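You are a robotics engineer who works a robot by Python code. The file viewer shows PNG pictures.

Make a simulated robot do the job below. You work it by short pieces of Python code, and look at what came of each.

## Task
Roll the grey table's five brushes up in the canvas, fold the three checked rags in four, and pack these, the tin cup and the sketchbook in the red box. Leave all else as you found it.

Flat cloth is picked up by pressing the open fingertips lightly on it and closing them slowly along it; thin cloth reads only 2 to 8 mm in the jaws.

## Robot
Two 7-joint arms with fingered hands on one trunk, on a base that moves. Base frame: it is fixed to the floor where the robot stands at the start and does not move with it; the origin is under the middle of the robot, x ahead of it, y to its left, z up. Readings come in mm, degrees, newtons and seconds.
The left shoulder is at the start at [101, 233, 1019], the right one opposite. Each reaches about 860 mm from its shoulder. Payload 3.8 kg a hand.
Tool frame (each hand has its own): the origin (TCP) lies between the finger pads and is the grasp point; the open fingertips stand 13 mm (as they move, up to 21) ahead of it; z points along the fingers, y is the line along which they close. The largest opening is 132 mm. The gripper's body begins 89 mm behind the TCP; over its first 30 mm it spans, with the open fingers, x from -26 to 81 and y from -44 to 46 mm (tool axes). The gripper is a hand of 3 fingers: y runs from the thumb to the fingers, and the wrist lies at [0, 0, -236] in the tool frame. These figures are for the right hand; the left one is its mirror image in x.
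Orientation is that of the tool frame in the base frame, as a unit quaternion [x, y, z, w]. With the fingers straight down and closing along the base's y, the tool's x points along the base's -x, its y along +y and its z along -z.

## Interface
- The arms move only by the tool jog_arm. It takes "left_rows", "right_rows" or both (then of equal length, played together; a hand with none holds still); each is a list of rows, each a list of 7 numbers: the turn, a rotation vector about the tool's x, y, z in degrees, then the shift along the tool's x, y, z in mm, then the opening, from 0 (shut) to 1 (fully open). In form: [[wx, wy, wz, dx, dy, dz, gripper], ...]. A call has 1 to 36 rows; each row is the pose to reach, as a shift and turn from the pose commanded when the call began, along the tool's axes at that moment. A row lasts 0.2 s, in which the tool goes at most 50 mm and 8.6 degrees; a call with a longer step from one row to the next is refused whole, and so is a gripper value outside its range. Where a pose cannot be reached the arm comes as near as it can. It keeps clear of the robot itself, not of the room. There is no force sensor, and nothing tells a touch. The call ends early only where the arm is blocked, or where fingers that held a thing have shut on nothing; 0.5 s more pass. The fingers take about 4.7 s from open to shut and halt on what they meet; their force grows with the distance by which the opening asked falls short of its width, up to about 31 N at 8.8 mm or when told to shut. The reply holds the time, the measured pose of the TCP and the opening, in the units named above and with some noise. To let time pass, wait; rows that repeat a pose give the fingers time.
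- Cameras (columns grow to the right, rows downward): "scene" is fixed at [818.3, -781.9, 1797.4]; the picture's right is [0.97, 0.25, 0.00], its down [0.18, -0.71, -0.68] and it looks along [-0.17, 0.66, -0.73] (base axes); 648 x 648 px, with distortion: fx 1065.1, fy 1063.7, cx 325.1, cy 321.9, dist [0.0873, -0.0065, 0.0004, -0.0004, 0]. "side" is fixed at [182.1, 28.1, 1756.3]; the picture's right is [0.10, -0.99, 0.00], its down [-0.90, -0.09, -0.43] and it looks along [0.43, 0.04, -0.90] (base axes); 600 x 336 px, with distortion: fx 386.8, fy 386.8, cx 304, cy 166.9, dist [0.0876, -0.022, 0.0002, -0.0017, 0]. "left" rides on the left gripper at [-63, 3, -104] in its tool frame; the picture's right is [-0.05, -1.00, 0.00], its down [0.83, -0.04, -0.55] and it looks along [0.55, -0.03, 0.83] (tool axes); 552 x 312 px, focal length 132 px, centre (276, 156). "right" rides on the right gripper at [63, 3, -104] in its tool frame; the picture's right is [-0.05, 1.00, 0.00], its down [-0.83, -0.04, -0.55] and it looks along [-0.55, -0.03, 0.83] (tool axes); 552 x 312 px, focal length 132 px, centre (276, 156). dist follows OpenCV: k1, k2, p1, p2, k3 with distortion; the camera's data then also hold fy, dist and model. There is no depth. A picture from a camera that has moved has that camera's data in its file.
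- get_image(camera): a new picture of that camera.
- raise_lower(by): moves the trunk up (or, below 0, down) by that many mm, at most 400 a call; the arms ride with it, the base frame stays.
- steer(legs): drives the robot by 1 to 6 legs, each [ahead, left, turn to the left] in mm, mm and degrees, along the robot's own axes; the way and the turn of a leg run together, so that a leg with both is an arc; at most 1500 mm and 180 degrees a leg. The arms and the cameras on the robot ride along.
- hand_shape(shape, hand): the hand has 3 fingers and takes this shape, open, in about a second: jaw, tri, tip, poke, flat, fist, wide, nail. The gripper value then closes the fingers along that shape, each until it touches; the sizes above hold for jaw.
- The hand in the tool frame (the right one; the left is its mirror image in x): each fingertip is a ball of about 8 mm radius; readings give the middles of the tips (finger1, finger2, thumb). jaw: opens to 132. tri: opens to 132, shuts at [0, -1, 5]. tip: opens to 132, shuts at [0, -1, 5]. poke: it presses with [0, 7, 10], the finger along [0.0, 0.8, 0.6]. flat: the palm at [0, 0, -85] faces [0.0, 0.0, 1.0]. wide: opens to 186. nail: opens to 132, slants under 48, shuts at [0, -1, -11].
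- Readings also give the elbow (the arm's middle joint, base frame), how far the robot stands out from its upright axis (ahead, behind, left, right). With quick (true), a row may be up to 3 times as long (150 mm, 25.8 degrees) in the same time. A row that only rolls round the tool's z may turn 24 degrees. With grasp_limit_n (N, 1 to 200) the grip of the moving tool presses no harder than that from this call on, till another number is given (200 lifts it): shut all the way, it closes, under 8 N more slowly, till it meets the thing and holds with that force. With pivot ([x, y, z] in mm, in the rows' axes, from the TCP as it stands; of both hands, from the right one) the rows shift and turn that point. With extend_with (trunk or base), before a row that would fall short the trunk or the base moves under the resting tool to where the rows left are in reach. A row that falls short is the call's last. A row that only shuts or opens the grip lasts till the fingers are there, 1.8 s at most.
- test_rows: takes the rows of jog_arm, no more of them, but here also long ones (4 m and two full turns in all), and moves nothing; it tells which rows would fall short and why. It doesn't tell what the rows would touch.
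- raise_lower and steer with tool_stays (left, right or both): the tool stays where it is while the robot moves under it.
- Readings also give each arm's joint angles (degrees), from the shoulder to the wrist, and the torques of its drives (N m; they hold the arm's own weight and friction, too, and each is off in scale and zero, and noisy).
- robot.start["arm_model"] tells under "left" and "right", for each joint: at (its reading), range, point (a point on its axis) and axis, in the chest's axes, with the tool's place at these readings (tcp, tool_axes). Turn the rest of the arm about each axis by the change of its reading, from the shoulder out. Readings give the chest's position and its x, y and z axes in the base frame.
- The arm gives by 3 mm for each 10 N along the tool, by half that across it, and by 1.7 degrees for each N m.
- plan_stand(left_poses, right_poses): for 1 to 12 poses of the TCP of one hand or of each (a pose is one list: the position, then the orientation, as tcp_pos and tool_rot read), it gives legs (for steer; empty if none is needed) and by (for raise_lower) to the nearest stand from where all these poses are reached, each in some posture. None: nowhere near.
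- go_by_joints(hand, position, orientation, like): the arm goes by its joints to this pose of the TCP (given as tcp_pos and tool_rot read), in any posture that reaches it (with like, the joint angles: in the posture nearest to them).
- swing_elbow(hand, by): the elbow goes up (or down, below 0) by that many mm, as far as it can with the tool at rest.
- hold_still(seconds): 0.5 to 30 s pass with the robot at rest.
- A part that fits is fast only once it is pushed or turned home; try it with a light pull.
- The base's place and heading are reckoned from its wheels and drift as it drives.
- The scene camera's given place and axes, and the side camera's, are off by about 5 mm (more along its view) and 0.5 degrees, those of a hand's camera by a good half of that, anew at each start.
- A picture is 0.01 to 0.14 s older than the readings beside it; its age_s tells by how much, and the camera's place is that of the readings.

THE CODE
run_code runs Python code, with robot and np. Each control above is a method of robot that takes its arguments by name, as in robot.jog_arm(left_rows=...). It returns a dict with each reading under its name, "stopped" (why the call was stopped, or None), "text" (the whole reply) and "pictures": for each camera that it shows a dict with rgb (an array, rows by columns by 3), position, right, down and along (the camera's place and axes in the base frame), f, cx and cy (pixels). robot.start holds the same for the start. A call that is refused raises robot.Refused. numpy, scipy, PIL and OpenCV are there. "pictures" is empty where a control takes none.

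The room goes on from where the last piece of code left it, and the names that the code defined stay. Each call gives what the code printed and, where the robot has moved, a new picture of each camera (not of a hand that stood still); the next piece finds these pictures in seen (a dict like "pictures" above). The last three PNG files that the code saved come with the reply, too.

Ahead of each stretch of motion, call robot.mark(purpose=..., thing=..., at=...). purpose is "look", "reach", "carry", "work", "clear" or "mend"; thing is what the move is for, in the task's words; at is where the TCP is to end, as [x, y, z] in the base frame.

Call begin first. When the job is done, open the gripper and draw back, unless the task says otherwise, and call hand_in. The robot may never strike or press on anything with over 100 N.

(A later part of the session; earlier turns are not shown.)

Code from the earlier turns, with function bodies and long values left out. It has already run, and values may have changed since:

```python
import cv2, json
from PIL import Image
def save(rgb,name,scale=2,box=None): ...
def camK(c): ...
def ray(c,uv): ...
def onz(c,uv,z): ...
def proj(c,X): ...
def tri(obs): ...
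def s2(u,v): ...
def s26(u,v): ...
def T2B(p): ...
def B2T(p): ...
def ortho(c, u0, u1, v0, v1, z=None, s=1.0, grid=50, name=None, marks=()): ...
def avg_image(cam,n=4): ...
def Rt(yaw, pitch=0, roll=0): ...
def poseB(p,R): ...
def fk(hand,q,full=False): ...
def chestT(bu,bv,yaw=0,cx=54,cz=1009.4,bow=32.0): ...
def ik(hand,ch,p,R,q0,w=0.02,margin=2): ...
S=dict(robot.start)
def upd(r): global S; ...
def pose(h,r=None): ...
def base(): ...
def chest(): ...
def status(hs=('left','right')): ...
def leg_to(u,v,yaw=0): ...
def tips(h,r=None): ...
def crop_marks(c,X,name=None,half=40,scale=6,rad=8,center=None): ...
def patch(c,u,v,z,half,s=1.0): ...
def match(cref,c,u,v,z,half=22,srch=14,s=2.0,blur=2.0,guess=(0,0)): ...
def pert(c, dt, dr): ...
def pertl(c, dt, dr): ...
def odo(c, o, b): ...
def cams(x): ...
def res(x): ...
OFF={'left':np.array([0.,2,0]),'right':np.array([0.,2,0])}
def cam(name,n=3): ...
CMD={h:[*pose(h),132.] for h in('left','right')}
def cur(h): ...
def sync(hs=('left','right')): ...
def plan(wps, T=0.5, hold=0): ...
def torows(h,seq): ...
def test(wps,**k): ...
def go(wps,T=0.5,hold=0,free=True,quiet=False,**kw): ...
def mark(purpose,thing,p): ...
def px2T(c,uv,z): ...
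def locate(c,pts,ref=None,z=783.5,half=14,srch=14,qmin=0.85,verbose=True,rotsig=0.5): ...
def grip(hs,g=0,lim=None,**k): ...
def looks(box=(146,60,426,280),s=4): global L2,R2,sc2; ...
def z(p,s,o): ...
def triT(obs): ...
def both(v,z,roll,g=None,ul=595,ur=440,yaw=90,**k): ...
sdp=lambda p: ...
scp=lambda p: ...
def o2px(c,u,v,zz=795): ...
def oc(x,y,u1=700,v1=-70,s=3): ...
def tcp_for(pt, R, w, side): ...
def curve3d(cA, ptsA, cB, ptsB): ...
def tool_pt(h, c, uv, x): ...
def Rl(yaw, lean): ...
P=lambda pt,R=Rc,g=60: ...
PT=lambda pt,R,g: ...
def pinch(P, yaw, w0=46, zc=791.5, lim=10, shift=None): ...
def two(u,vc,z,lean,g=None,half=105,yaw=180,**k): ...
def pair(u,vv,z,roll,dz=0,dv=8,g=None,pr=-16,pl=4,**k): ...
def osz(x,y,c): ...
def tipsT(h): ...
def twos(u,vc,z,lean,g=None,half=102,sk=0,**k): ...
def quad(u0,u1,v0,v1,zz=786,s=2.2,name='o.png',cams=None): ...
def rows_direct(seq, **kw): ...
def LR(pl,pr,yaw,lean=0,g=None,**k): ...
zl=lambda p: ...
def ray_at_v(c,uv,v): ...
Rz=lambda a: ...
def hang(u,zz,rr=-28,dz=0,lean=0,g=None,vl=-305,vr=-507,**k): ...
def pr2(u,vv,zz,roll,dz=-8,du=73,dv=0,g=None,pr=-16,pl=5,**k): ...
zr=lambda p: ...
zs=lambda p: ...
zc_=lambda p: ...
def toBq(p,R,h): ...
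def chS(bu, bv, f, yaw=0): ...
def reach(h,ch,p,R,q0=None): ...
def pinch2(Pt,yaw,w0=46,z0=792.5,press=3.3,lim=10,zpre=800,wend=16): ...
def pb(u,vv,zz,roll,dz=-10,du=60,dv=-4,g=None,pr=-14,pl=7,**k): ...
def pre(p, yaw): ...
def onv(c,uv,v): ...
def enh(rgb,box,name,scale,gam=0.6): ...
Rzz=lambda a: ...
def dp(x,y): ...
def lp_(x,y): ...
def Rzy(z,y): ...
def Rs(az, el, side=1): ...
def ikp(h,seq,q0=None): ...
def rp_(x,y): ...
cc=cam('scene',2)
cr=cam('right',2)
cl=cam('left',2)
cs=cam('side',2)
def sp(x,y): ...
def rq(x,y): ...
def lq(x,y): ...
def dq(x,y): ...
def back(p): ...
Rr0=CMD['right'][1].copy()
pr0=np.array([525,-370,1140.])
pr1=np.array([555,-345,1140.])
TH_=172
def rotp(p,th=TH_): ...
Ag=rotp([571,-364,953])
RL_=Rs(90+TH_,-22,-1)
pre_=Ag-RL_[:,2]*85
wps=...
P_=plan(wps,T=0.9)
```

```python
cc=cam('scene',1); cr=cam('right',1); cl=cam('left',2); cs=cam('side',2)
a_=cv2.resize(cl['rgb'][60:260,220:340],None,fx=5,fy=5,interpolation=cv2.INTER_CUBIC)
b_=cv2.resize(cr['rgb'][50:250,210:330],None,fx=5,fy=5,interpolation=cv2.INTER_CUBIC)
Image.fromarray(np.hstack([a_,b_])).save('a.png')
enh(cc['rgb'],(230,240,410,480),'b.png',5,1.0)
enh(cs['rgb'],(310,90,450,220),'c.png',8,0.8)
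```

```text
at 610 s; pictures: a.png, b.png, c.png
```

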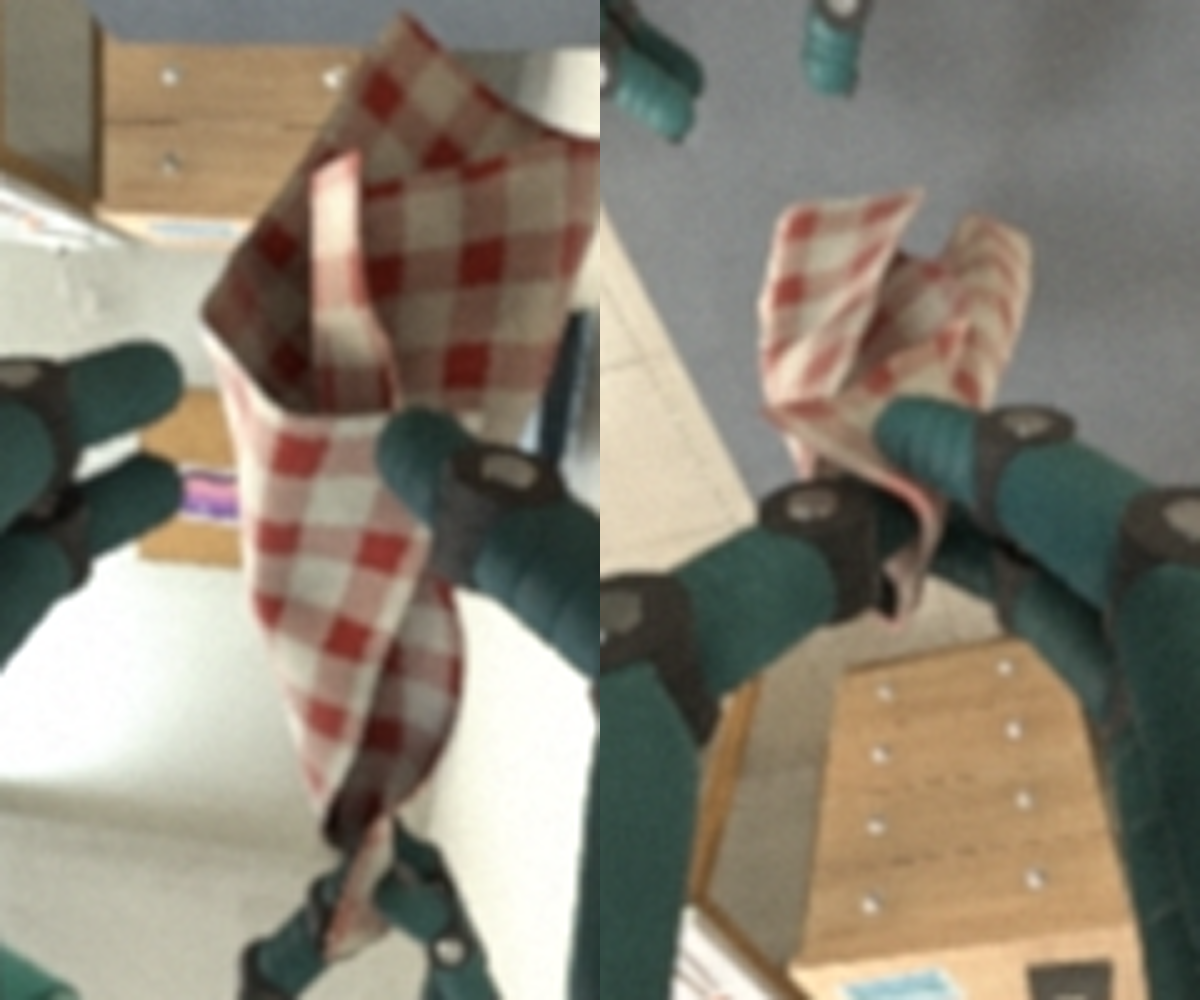

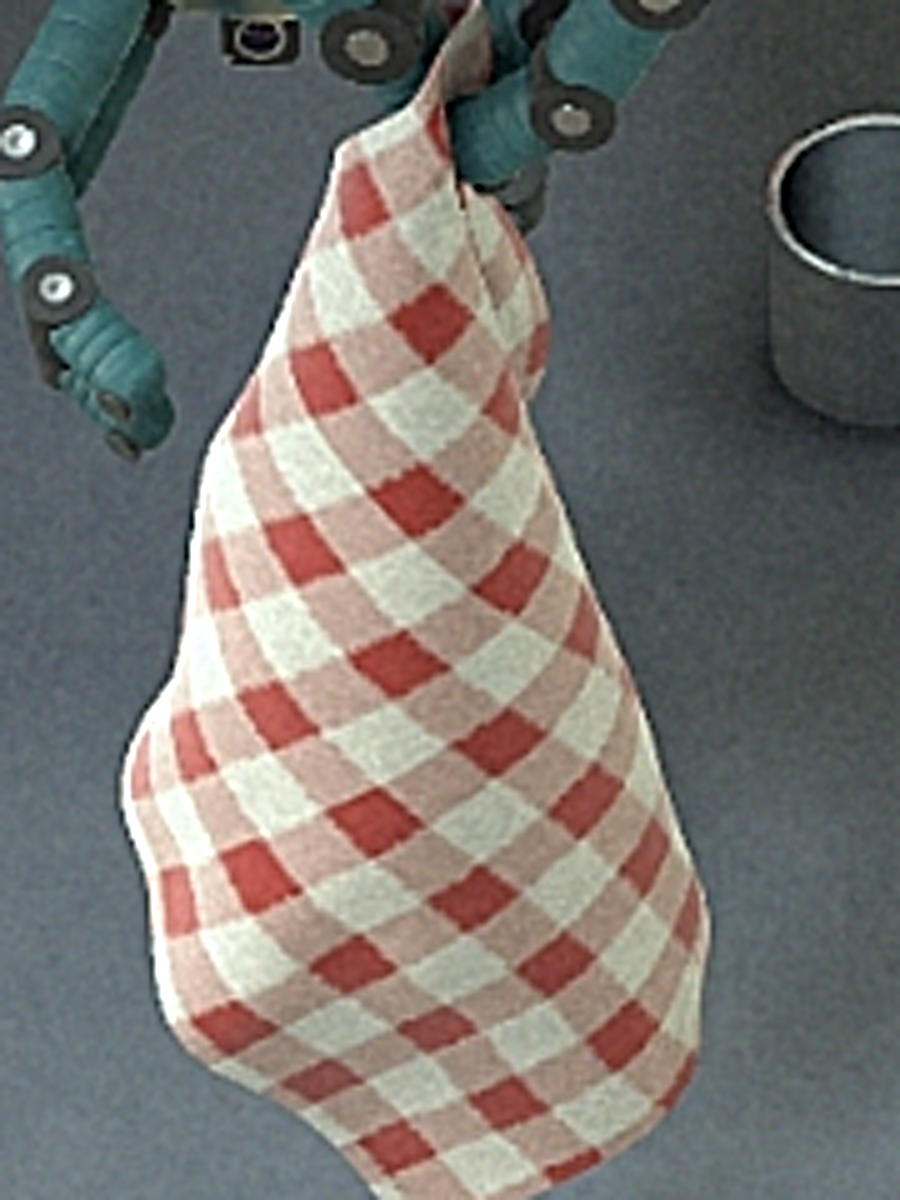

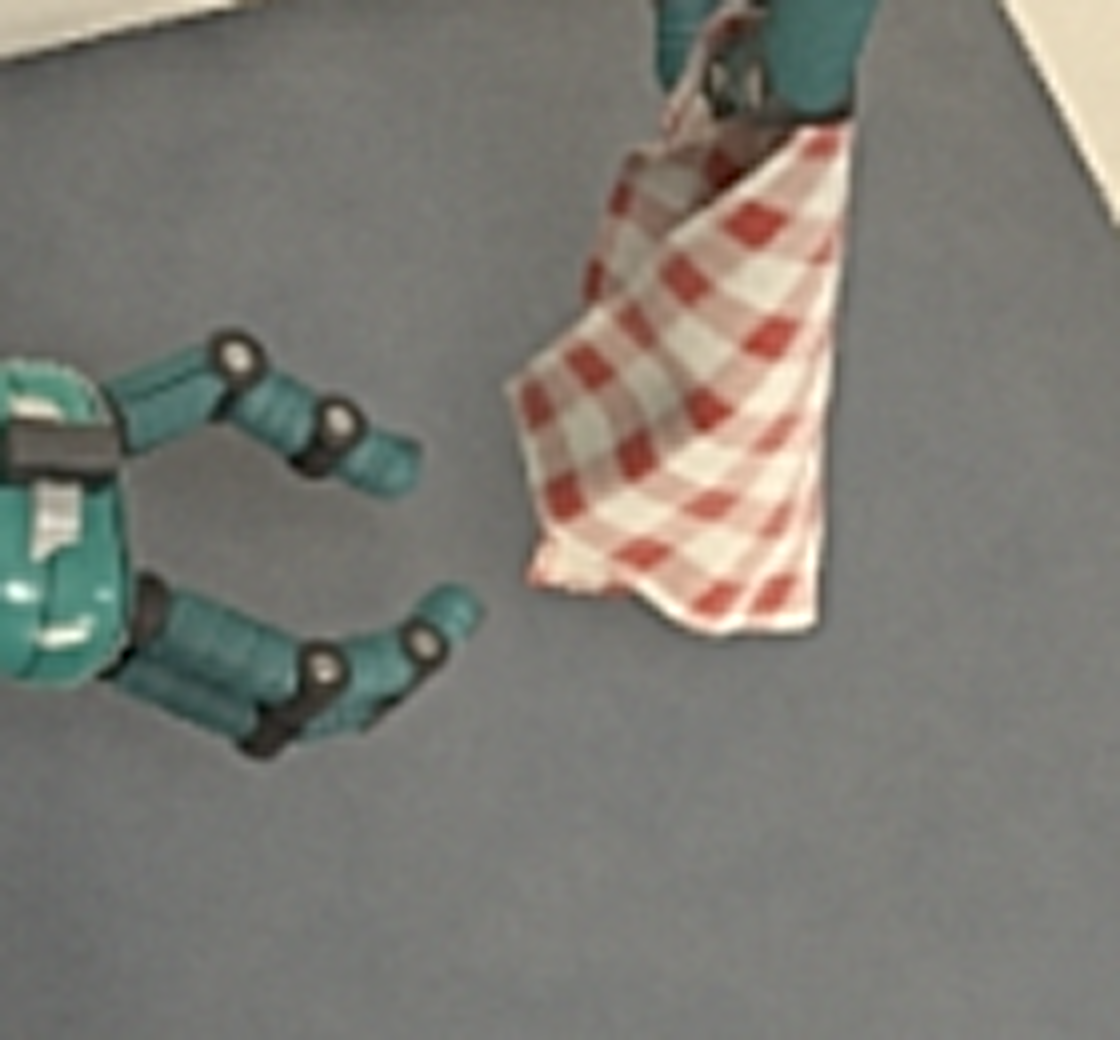

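```python
import time as _t
_t.sleep(2.0)
cc=cam('scene',1); cr=cam('right',2); cl=cam('left',2); cs=cam('side',2)
a_=cv2.resize(cl['rgb'][55:205,245:355],None,fx=7,fy=7,interpolation=cv2.INTER_CUBIC)
a_=(255*(a_/255.)**0.75).astype(np.uint8)
Image.fromarray(a_).save('a.png')
enh(cr['rgb'],(225,65,315,155),'b.png',10,0.9)
enh(cs['rgb'],(350,95,430,185),'c.png',11,0.8)
print(S['t'])
```

```text
608.9
at 610 s; pictures: a.png, b.png, c.png
```

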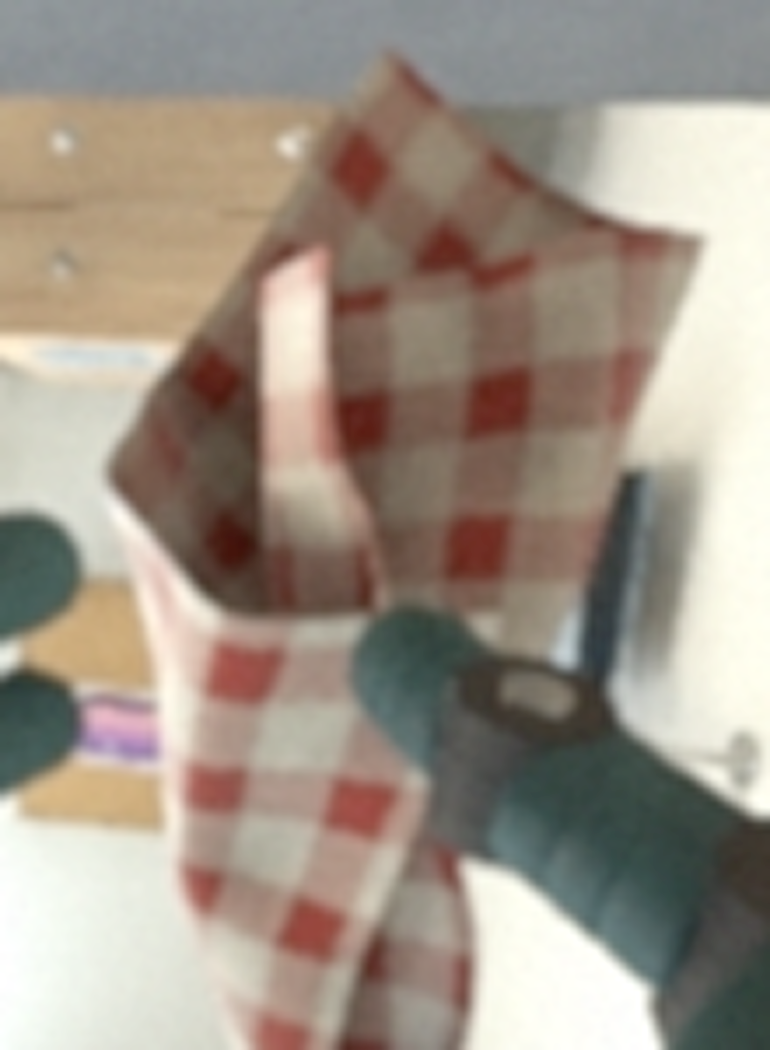

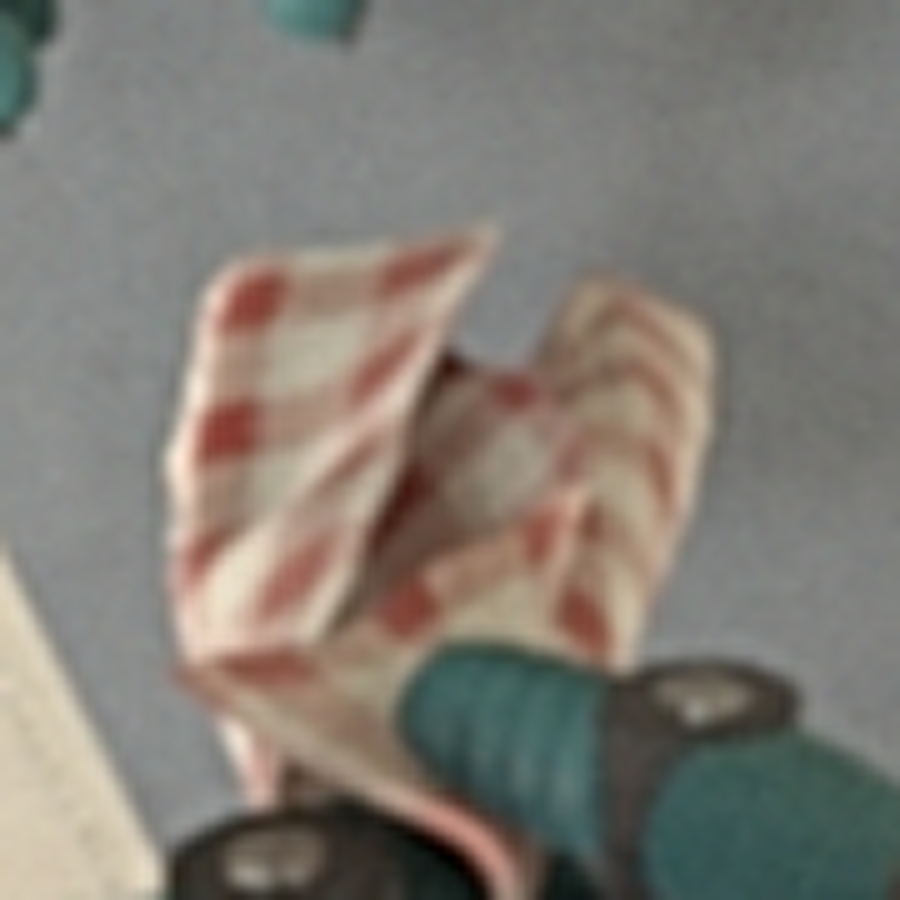

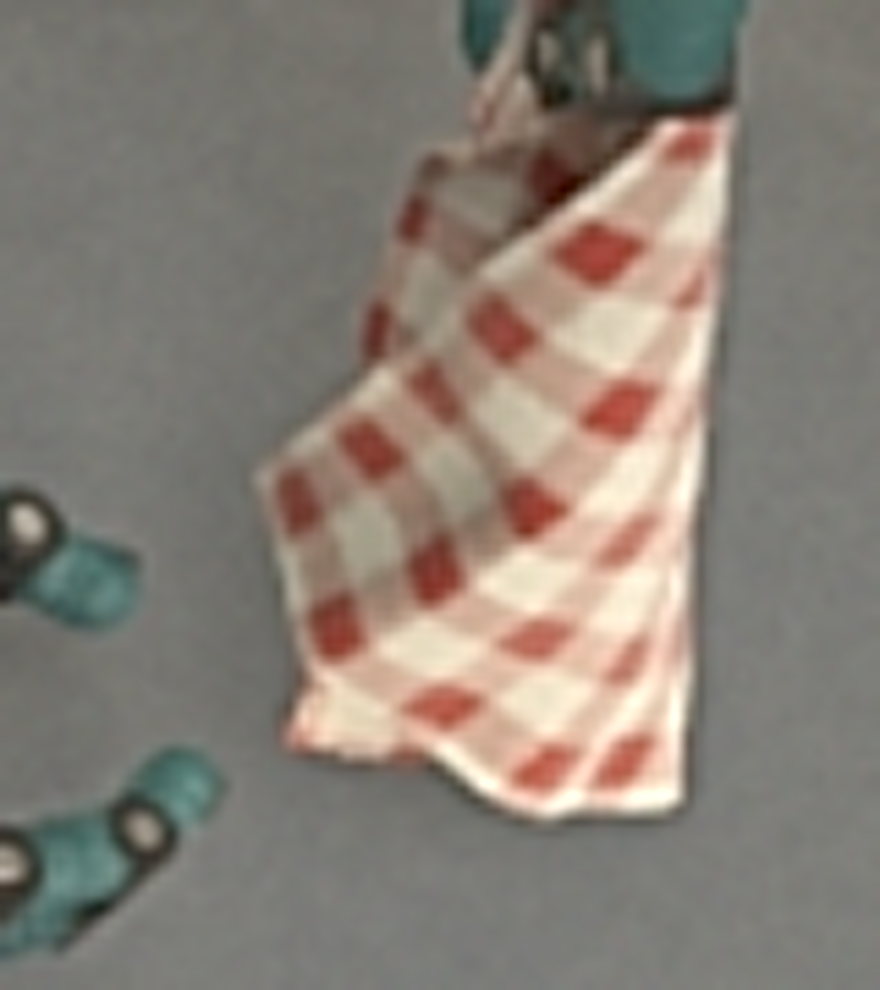

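```python
def lq(x,y): return (245+x/7-.5,55+y/7-.5)
def rq(x,y): return (225+x/10-.5,65+y/10-.5)
def dq(x,y): return (350+x/11-.5,95+y/11-.5)
print('A',triT([(cl,lq(328,243)),(cs,dq(286,745))]))
print('A30',triT([(cl,lq(262,285)),(cs,dq(410,760))]))
print('C',triT([(cr,rq(497,227)),(cs,dq(252,472))]))
print('C11',triT([(cr,rq(425,265)),(cs,dq(297,500))]))
print('C21 (along CB)',triT([(cr,rq(250,298)),(cs,dq(335,628)),(cl,lq(245,672))]))
print('C12 (along CD)',triT([(cr,rq(385,370)),(cs,dq(370,447)),(cl,lq(362,805))]))
print('C22',triT([(cr,rq(228,432)),(cs,dq(435,570)),(cl,lq(215,788))]))
print('C13',triT([(cs,dq(432,392)),(cl,lq(312,930))]))
def back(p):
    X=T2B(np.array([p],float))
    return 'L',np.round((proj(cl,X)[0]+.5-[245,55])*7),'R',np.round((proj(cr,X)[0]+.5-[225,65])*10),'sd',np.round((proj(cs,X)[0]+.5-[350,95])*11)
for s_ in (lq(328,243),lq(262,285),lq(335,440),lq(385,600),lq(700,240),lq(500,270),lq(360,300)):
    for v_ in (-320,-335,-350,-365,-380):
        p_=onv(cl,s_,v_);print(np.round(p_),back(p_))
    print()
print(tipsT('left'))
```

```text
A (array([ 528.2, -318.8,  917.7]), [1.5, 1.5])
A30 (array([ 515.8, -342.5,  919.3]), [2.3, 2.3])
C (array([ 561. , -313.2,  988.4]), [2.0, 2.0])
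C11 (array([ 547.8, -315.2,  998.1]), [0.8, 0.8])
C21 (along CB) (array([ 517.8, -313.2,  992.7]), [1.9, 2.6, 1.5])
C12 (along CD) (array([ 541.4, -325.2, 1019.7]), [2.5, 3.2, 1.7])
C22 (array([ 512.4, -327.4, 1019.3]), [1.6, 2.9, 1.9])
C13 (array([ 535.6, -329.5, 1048.7]), [2.8, 2.8])
[ 527. -320.  917.] ('L', array([328., 243.]), 'R', array([365., 245.]), 'sd', array([293., 758.]))
[ 526. -335.  912.] ('L', array([328., 243.]), 'R', array([387., 312.]), 'sd', array([355., 751.]))
[ 526. -350.  908.] ('L', array([328., 243.]), 'R', array([407., 373.]), 'sd', array([416., 745.]))
[ 525. -365.  904.] ('L', array([328., 243.]), 'R', array([426., 430.]), 'sd', array([477., 738.]))
[ 525. -380.  900.] ('L', array([328., 243.]), 'R', array([443., 483.]), 'sd', array([537., 732.]))

[ 516. -320.  924.] ('L', array([262., 285.]), 'R', array([315., 266.]), 'sd', array([317., 788.]))
[ 514. -335.  920.] ('L', array([262., 285.]), 'R', array([334., 334.]), 'sd', array([381., 783.]))
[ 513. -350.  916.] ('L', array([262., 285.]), 'R', array([353., 398.]), 'sd', array([445., 779.]))
[ 512. -365.  913.] ('L', array([262., 285.]), 'R', array([370., 456.]), 'sd', array([509., 775.]))
[ 510. -380.  909.] ('L', array([262., 285.]), 'R', array([386., 511.]), 'sd', array([572., 771.]))

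[ 530. -320.  949.] ('L', array([335., 440.]), 'R', array([366., 268.]), 'sd', array([313., 676.]))
[ 530. -335.  948.] ('L', array([335., 440.]), 'R', array([390., 342.]), 'sd', array([378., 662.]))
[ 530. -350.  946.] ('L', array([335., 440.]), 'R', array([413., 412.]), 'sd', array([443., 648.]))
[ 530. -365.  945.] ('L', array([335., 440.]), 'R', array([434., 477.]), 'sd', array([508., 635.]))
[ 530. -380.  944.] ('L', array([335., 440.]), 'R', array([454., 538.]), 'sd', array([573., 621.]))

[ 542. -320.  977.] ('L', array([385., 600.]), 'R', array([409., 277.]), 'sd', array([316., 569.]))
[ 543. -335.  978.] ('L', array([385., 600.]), 'R', array([438., 360.]), 'sd', array([384., 545.]))
[ 543. -350.  979.] ('L', array([385., 600.]), 'R', array([466., 438.]), 'sd', array([451., 522.]))
[ 544. -365.  980.] ('L', array([385., 600.]), 'R', array([492., 512.]), 'sd', array([519., 499.]))
[ 545. -380.  981.] ('L', array([385., 600.]), 'R', array([516., 582.]), 'sd', array([586., 475.]))

[ 588. -320.  915.] ('L', array([700., 240.]), 'R', array([631., 158.]), 'sd', array([197., 528.]))
[ 593. -335.  911.] ('L', array([700., 240.]), 'R', array([666., 223.]), 'sd', array([249., 503.]))
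[ 598. -350.  906.] ('L', array([700., 240.]), 'R', array([698., 283.]), 'sd', array([301., 479.]))
[ 602. -365.  902.] ('L', array([700., 240.]), 'R', array([729., 338.]), 'sd', array([352., 455.]))
[ 607. -380.  898.] ('L', array([700., 240.]), 'R', array([757., 390.]), 'sd', array([402., 431.]))

[ 556. -320.  920.] ('L', array([500., 270.]), 'R', array([491., 207.]), 'sd', array([249., 636.]))
[ 558. -335.  917.] ('L', array([500., 270.]), 'R', array([519., 274.]), 'sd', array([307., 620.]))
[ 560. -350.  913.] ('L', array([500., 270.]), 'R', array([545., 335.]), 'sd', array([364., 603.]))
[ 563. -365.  909.] ('L', array([500., 270.]), 'R', array([570., 393.]), 'sd', array([420., 587.]))
[ 565. -380.  905.] ('L', array([500., 270.]), 'R', array([592., 446.]), 'sd', array([476., 571.]))

[ 533. -320.  926.] ('L', array([360., 300.]), 'R', array([388., 244.]), 'sd', array([290., 715.]))
[ 533. -335.  922.] ('L', array([360., 300.]), 'R', array([411., 312.]), 'sd', array([352., 705.]))
[ 533. -350.  919.] ('L', array([360., 300.]), 'R', array([433., 376.]), 'sd', array([413., 695.]))
[ 533. -365.  915.] ('L', array([360., 300.]), 'R', array([454., 435.]), 'sd', array([474., 685.]))
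[ 533. -380.  912.] ('L', array([360., 300.]), 'R', array([473., 490.]), 'sd', array([535., 675.]))

[[ 494.9 -262.4  971.3]
 [ 494.  -272.   994.2]
 [ 544.4 -273.7  982.2]]
at 610 s; pictures: none, as the robot has not moved
```

```python
Ag=np.array([523,-331,940.]); RL_=Rs(-110,-15,-1)
wps=[{'left':(Ag-RL_[:,2]*42+[0,0,-3],RL_,34),'v':110},{'left':(Ag,RL_,32),'v':80}]
r=test(wps,T=0.35)
if 'every row' in r['text']:
    mark('mend','red checked rag',Ag)
    go(wps,T=0.35)
    cr=cam('right',1); cl=cam('left',2); cs=cam('side',2)
    a_=cv2.resize(cl['rgb'][35:235,205:365],None,fx=6,fy=6,interpolation=cv2.INTER_CUBIC)
    Image.fromarray((255*(a_/255.)**0.75).astype(np.uint8)).save('a.png')
    enh(cr['rgb'],(215,55,325,165),'b.png',8,0.9)
    enh(cs['rgb'],(340,105,430,195),'c.png',10,0.8)
```

```text
7 rows: every row is in reach
left fingertips at the last pose, as now bent (base frame): [[588.0, -109.0, 932.0], [589.0, -115.0, 955.0], [639.0, -110.0, 944.0]]
t=611.6 rows=7 left at [ 523.1 -330.8  939.8] err [ 0.1  0.2 -0.2] [-0.  -0.   0.3] w 31.7 tips [[-12.2, 24.3, 4.9], [12.9, 24.2, 4.8], [-0.7, -25.4, 4.1]] q [45.5, 55.3, -49.6, 109.1, -61.2, 25.1, 29.9]
at 612 s; pictures: scene, left, side, a.png, b.png, c.png
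```

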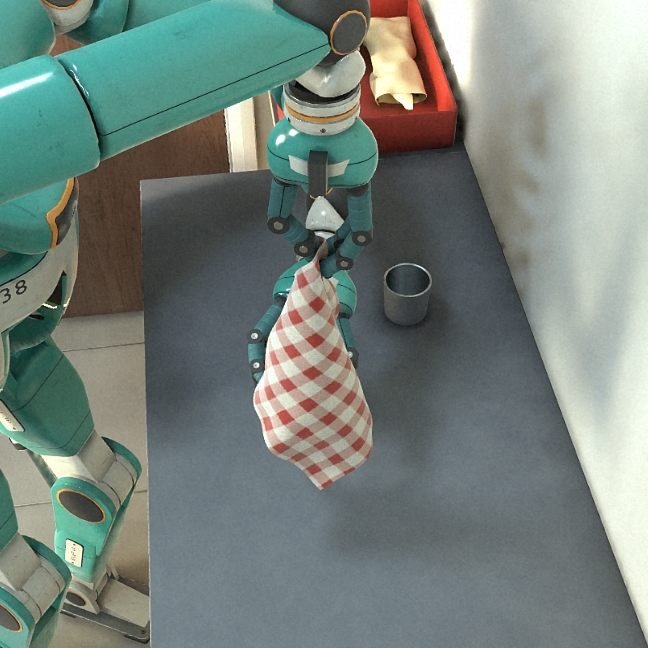

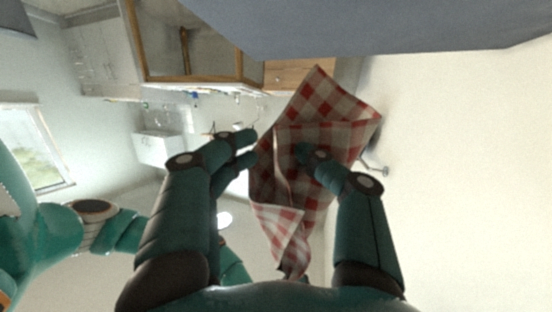

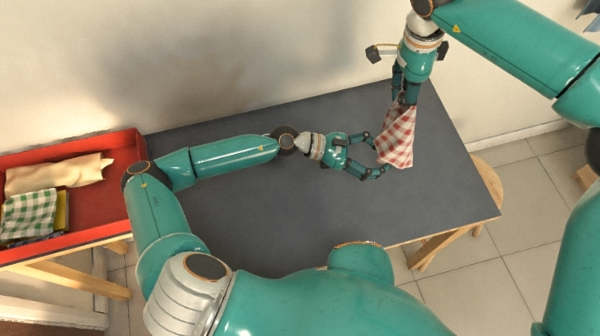

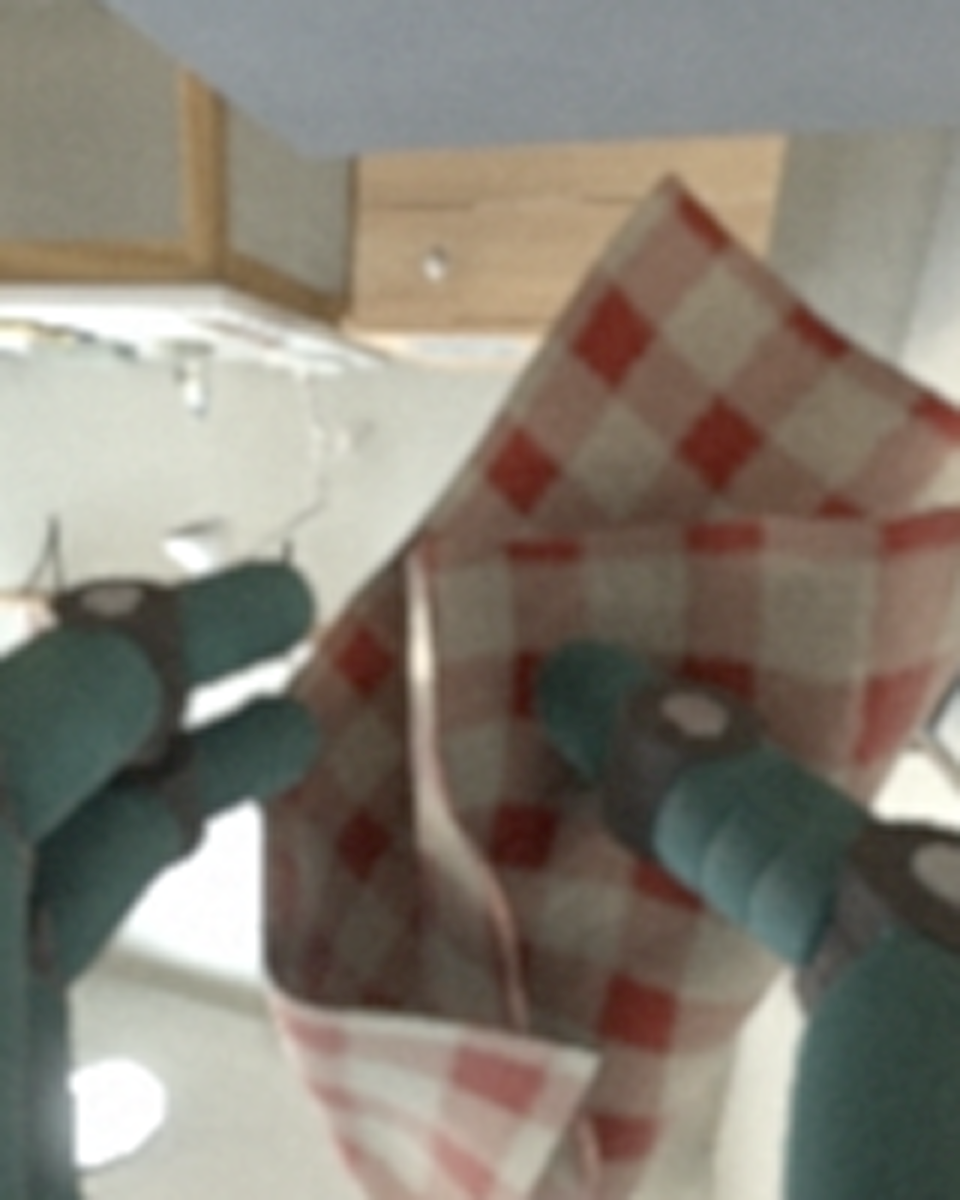

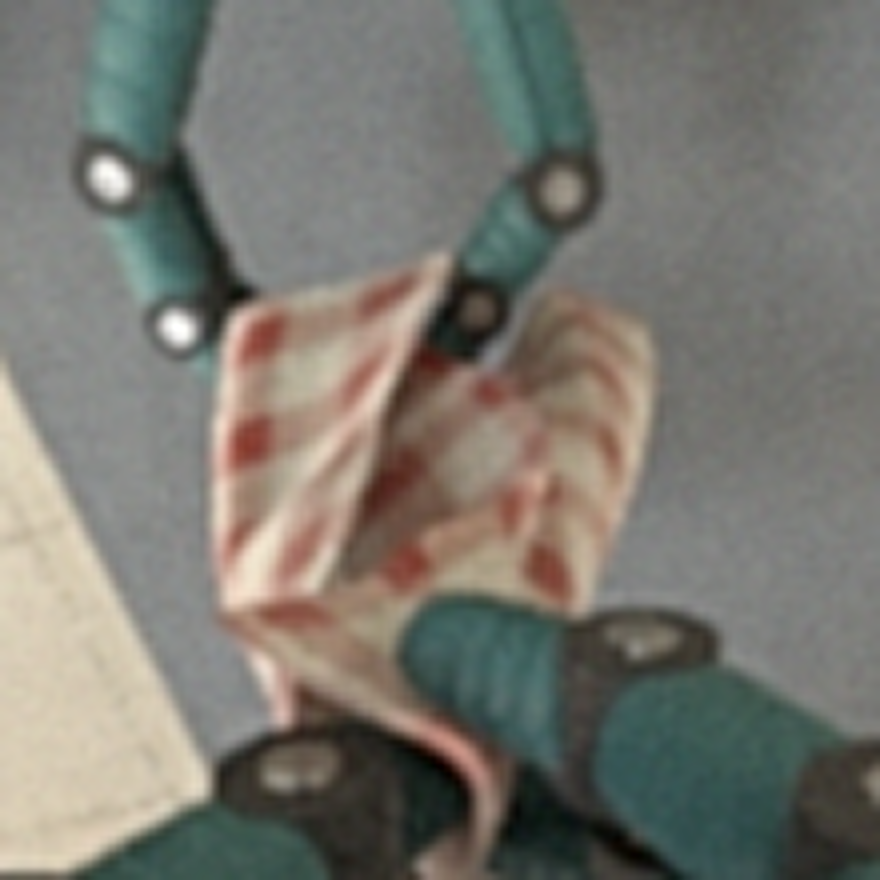

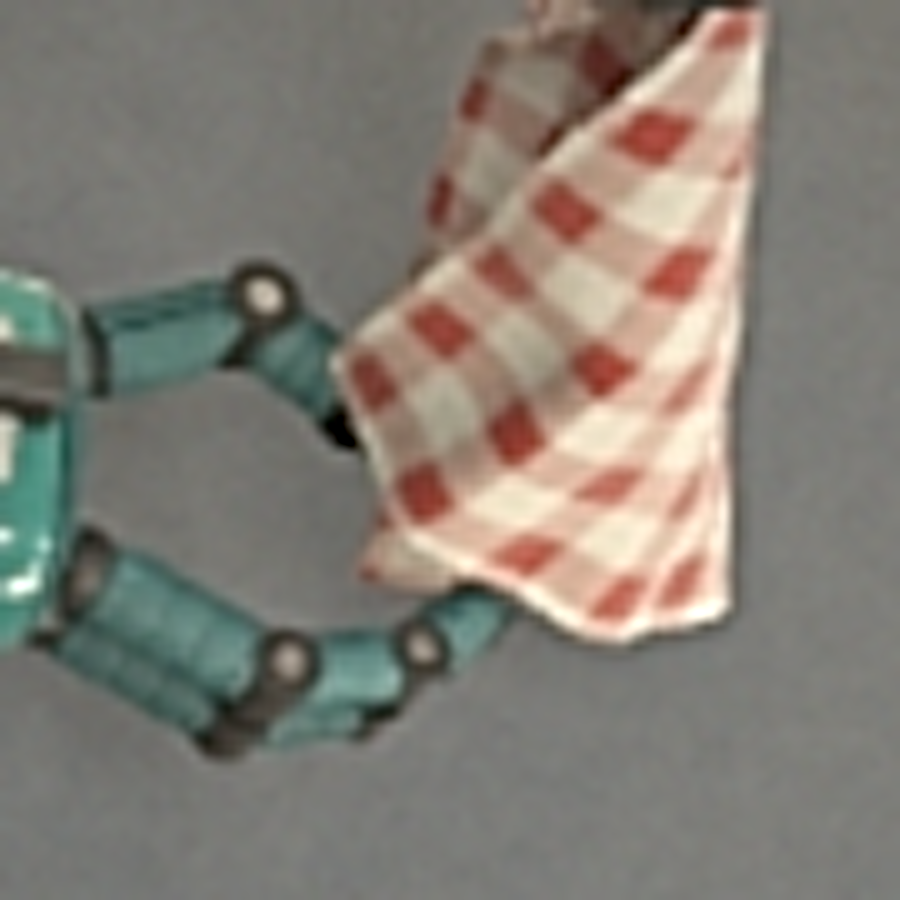

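```python
mark('mend','red checked rag',Ag)
go([{'left':(Ag+RL_@[0,0,1.5],RL_,16)}],T=0.0,free=False)
grip('left',0,16)
cl=cam('left',2)
a_=cv2.resize(cl['rgb'][35:235,205:365],None,fx=6,fy=6,interpolation=cv2.INTER_CUBIC)
Image.fromarray((255*(a_/255.)**0.75).astype(np.uint8)).save('a.png')
def sprd(u,z,pitch,half=100,vc=-330,rr=-45,rl=8,g=None,**k):
    return {'left':([u,vc+half,z],Rt(180,pitch,rl),g),'right':([u,vc-half,z],Rt(0,pitch,rr),g),**k}
w_sp=[{'left':([570,-275,1000],Rs(-100,-50,-1),None),'right':([585,-390,1115],Rt(-6,-4,-25),None)},sprd(630,1060,-10)]
w_ly=[sprd(665,1025,-15),sprd(625,985,-20),sprd(520,890,-25),sprd(440,825,-25),sprd(410,803,-22)]
CH=chest()
P_=plan(w_sp+w_ly,T=0.5)
ikp('right',[(p-OFF['right'],R) for p,R,g in P_['right'][::3]])
ikp('left',[(p-OFF['left'],R) for p,R,g in P_['left'][::3]])
```

```text
t=613.6 rows=3 left at [ 522.8 -332.   940. ] err [0.3 0.3 0.4] [-0.   0.1  0.1] w 16.1 tips [[-12.7, 13.9, 3.8], [11.9, 14.1, 4.0], [-0.1, -13.2, 1.3]] q [45.7, 55.2, -49.8, 109.1, -61.3, 24.9, 30.1]
t=614.7 rows=1 left at [ 522.9 -331.9  940. ] err [0.4 0.4 0.4] [-0.   0.1  0.1] w 0.0 tips [[-12.5, 6.4, 7.4], [11.4, 6.2, 7.1], [-0.1, -7.1, 5.1]] q [45.7, 55.2, -49.8, 109.1, -61.3, 24.9, 30.1]
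right [ 556. -347. 1139.] e 0.0 er 0.0 [ 128.   33.  -92.   70.  -58.   91. -139.] elbow [ 285. -462. 1359.]
right [ 574. -373. 1124.] e 0.0 er 0.0 [ 119.   38.  -87.   66.  -53.   86. -151.] elbow [ 275. -505. 1321.]
right [ 599. -402. 1098.] e 0.0 er 0.0 [ 108.   39.  -80.   55.  -47.   85. -167.] elbow [ 278. -528. 1267.]
right [ 636. -427. 1054.] e 5.8 er 3.1 [  85.   24.  -25.   45.  -89.   98. -170.] elbow [ 300. -510. 1140.]
right [ 605. -430.  967.] e 0.3 er 0.2 [  66.   29.  -24.   66.  -90.   86. -170.] elbow [ 237. -537. 1048.]
right [ 506. -430.  879.] e 0.0 er 0.0 [  42.   36.  -21.   90.  -92.   79. -170.] elbow [ 118. -547.  966.]
right [ 418. -430.  809.] e 4.7 er 4.1 [  30.   47.  -28.  102.  -90.   69. -170.] elbow [  28. -563.  968.]
left [ 525. -330.  943.] e 0.0 er 0.0 [ 48.  57. -52. 110. -63.  24.  34.] elbow [ 578.  183. 1043.]
left [ 552. -296.  977.] e 0.0 er 0.0 [ 63.  68. -55. 119. -88.  38.  76.] elbow [ 604.  188. 1131.]
left [ 589. -261. 1019.] e 0.0 er 0.0 [ 82.  69. -59. 117. -89.  65.  94.] elbow [ 617.  157. 1202.]
left [ 635. -233. 1045.] e 0.0 er 0.0 [ 95.  63. -66. 108. -91.  87.  99.] elbow [ 620.  108. 1243.]
left [ 605. -230.  967.] e 0.0 er 0.0 [  91.   58.  -73.  120. -110.   88.  117.] elbow [ 625.   86. 1208.]
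left [ 506. -230.  879.] e 0.0 er 0.0 [  83.   42.  -82.  130. -127.   98.  140.] elbow [ 615.   19. 1137.]
left [ 418. -230.  809.] e 0.0 er 0.0 [  76.   28.  -90.  129. -137.  102.  152.] elbow [ 579.  -32. 1066.]
at 615 s; pictures: scene, left, side, a.png
```

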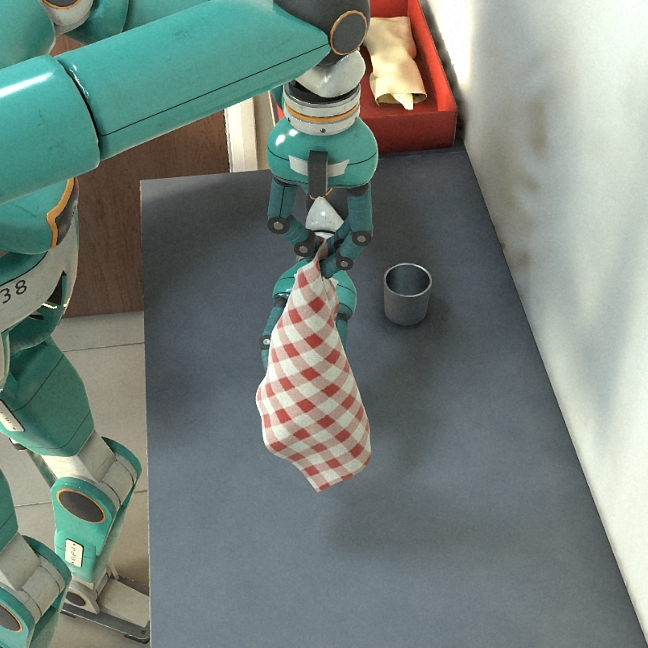

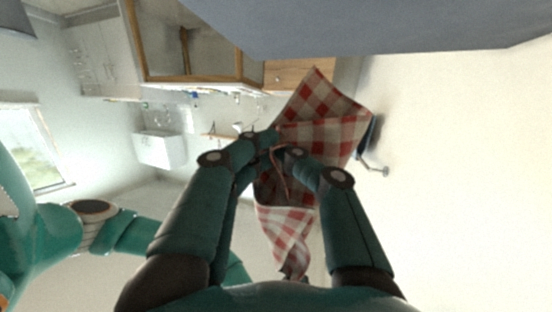

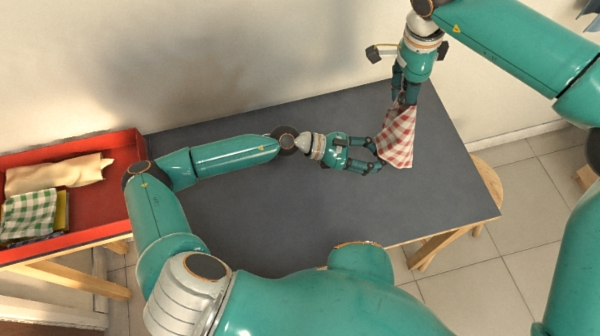

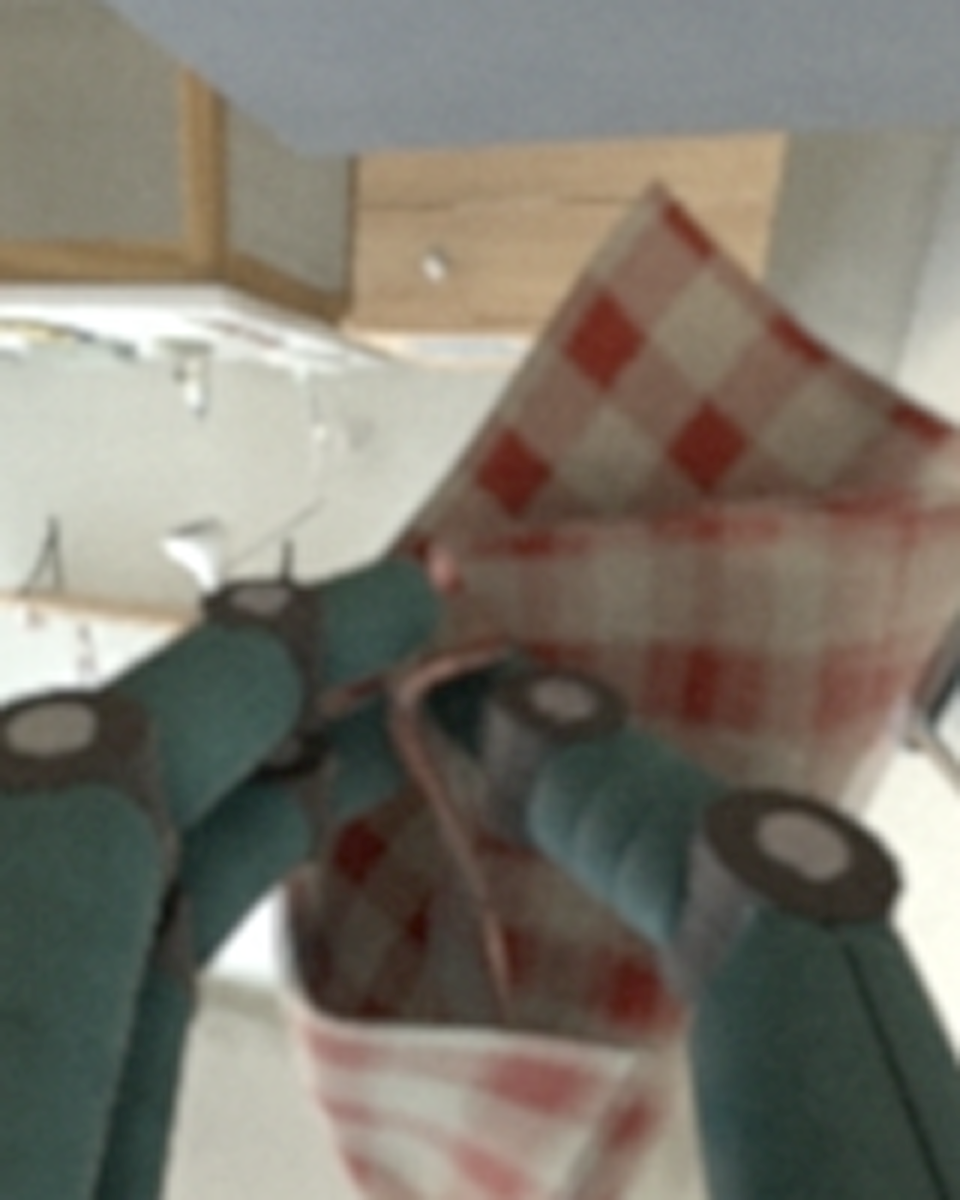

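```python
def sprd(u,z,pitch,half=99,vc=-330,rr=-40,rl=6,yr=-28,g=None,**k):
    return {'left':([u,vc+half,z],Rt(176,pitch,rl),g),'right':([u,vc-half,z],Rt(yr,pitch,rr),g),**k}
w_sp=[{'left':([580,-290,975],Rs(-103,-42,-1),None),'right':([575,-375,1120],Rt(-18,-4,-18),None)},sprd(640,1055,-14)]
w_ly=[sprd(660,1020,-16),sprd(620,980,-18),sprd(520,890,-20),sprd(445,825,-20),sprd(415,805,-18)]
P_=plan(w_sp+w_ly,T=0.5)
ikp('right',[(p-OFF['right'],R) for p,R,g in P_['right'][::3]])
r=test(w_sp+w_ly,T=0.5)
if 'every row' in r['text']:
    mark('mend','red checked rag',[640,-231,1055])
    go(w_sp,T=0.6)
```

```text
right [ 556. -347. 1139.] e 0.0 er 0.0 [ 128.   33.  -92.   70.  -58.   91. -138.] elbow [ 285. -461. 1359.]
right [ 572. -369. 1123.] e 0.0 er 0.0 [ 120.   39.  -88.   68.  -53.   85. -142.] elbow [ 273. -504. 1327.]
right [ 601. -397. 1094.] e 0.0 er 0.0 [ 111.   40.  -85.   60.  -48.   80. -147.] elbow [ 274. -527. 1281.]
right [ 637. -424. 1056.] e 0.0 er 0.0 [ 102.   36.  -81.   46.  -42.   78. -153.] elbow [ 287. -528. 1230.]
right [ 607. -429.  969.] e 0.0 er 0.0 [  92.   45.  -81.   65.  -44.   61. -153.] elbow [ 239. -575. 1186.]
right [ 509. -429.  881.] e 0.0 er 0.0 [  80.   59.  -85.   90.  -49.   44. -154.] elbow [ 154. -619. 1157.]
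right [ 423. -429.  810.] e 0.0 er 0.0 [  70.   66.  -87.  100.  -52.   37. -160.] elbow [  98. -631. 1133.]
20 rows: every row is in reach
left fingertips at the last pose, as now bent (base frame): [[470.0, -45.0, 801.0], [477.0, -67.0, 804.0], [483.0, -52.0, 807.0]]
right fingertips at the last pose, as now bent (base frame): [[549.0, -229.0, 811.0], [548.0, -247.0, 793.0], [541.0, -237.0, 803.0]]
t=618.5 rows=12 left at [ 639.8 -231.2 1055.4] err [-0.2 -0.2  0.4] [-0.2 -0.   0.2] w 0.0 tips [[-11.4, 4.7, 6.5], [12.1, 4.7, 6.6], [-0.7, -3.6, 5.5]] q [106.7, 62.5, -78.9, 106.8, -88.1, 85.1, 97.4]
t=618.5 rows=12 right at [ 640.  -429.1 1054.9] err [-0.  -0.1 -0.1] [-0.2  0.  -0.3] w 0.0 tips [[12.3, -0.1, 3.5], [-12.1, 2.3, 4.8], [-0.1, -4.9, 3.9]] q [101.3, 35.0, -80.2, 43.3, -41.1, 78.5, -154.2]
at 619 s; pictures: scene, right, left, side
```

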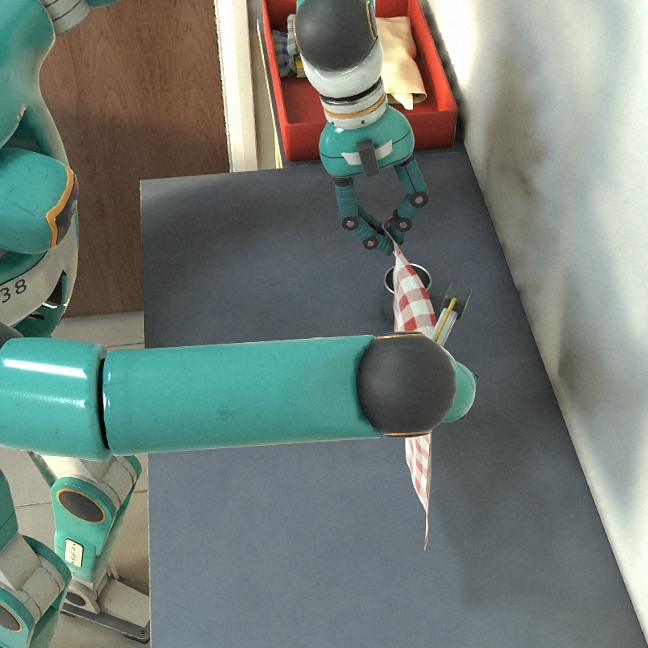

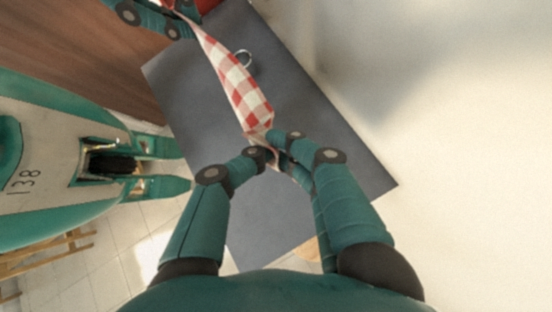

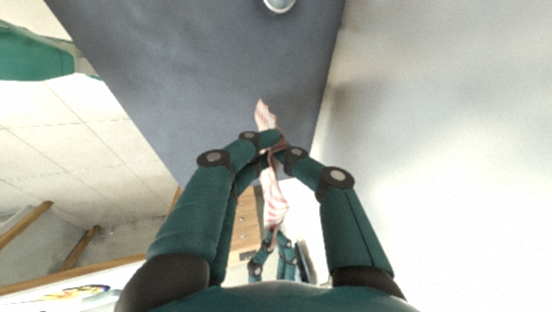

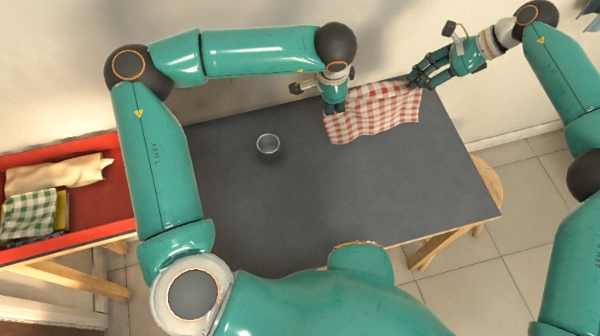

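```python
cc=cam('scene',1); cr=cam('right',1); cl=cam('left',1); cs=cam('side',1)
enh(cs['rgb'],(305,60,445,160),'c.png',9,0.8)
enh(cr['rgb'],(170,0,330,190),'b.png',5,0.9)
print(triT([(cs,(329.5,145)),(cl,(261,98))]),triT([(cs,(419.5,122)),(cc,(424.5,549))]))
```

```text
(array([ 660.4, -252.7,  811.7]), [2.6, 2.6]) (array([ 633.5, -489.9,  867.4]), [2.1, 2.1])
at 621 s; pictures: c.png, b.png
```

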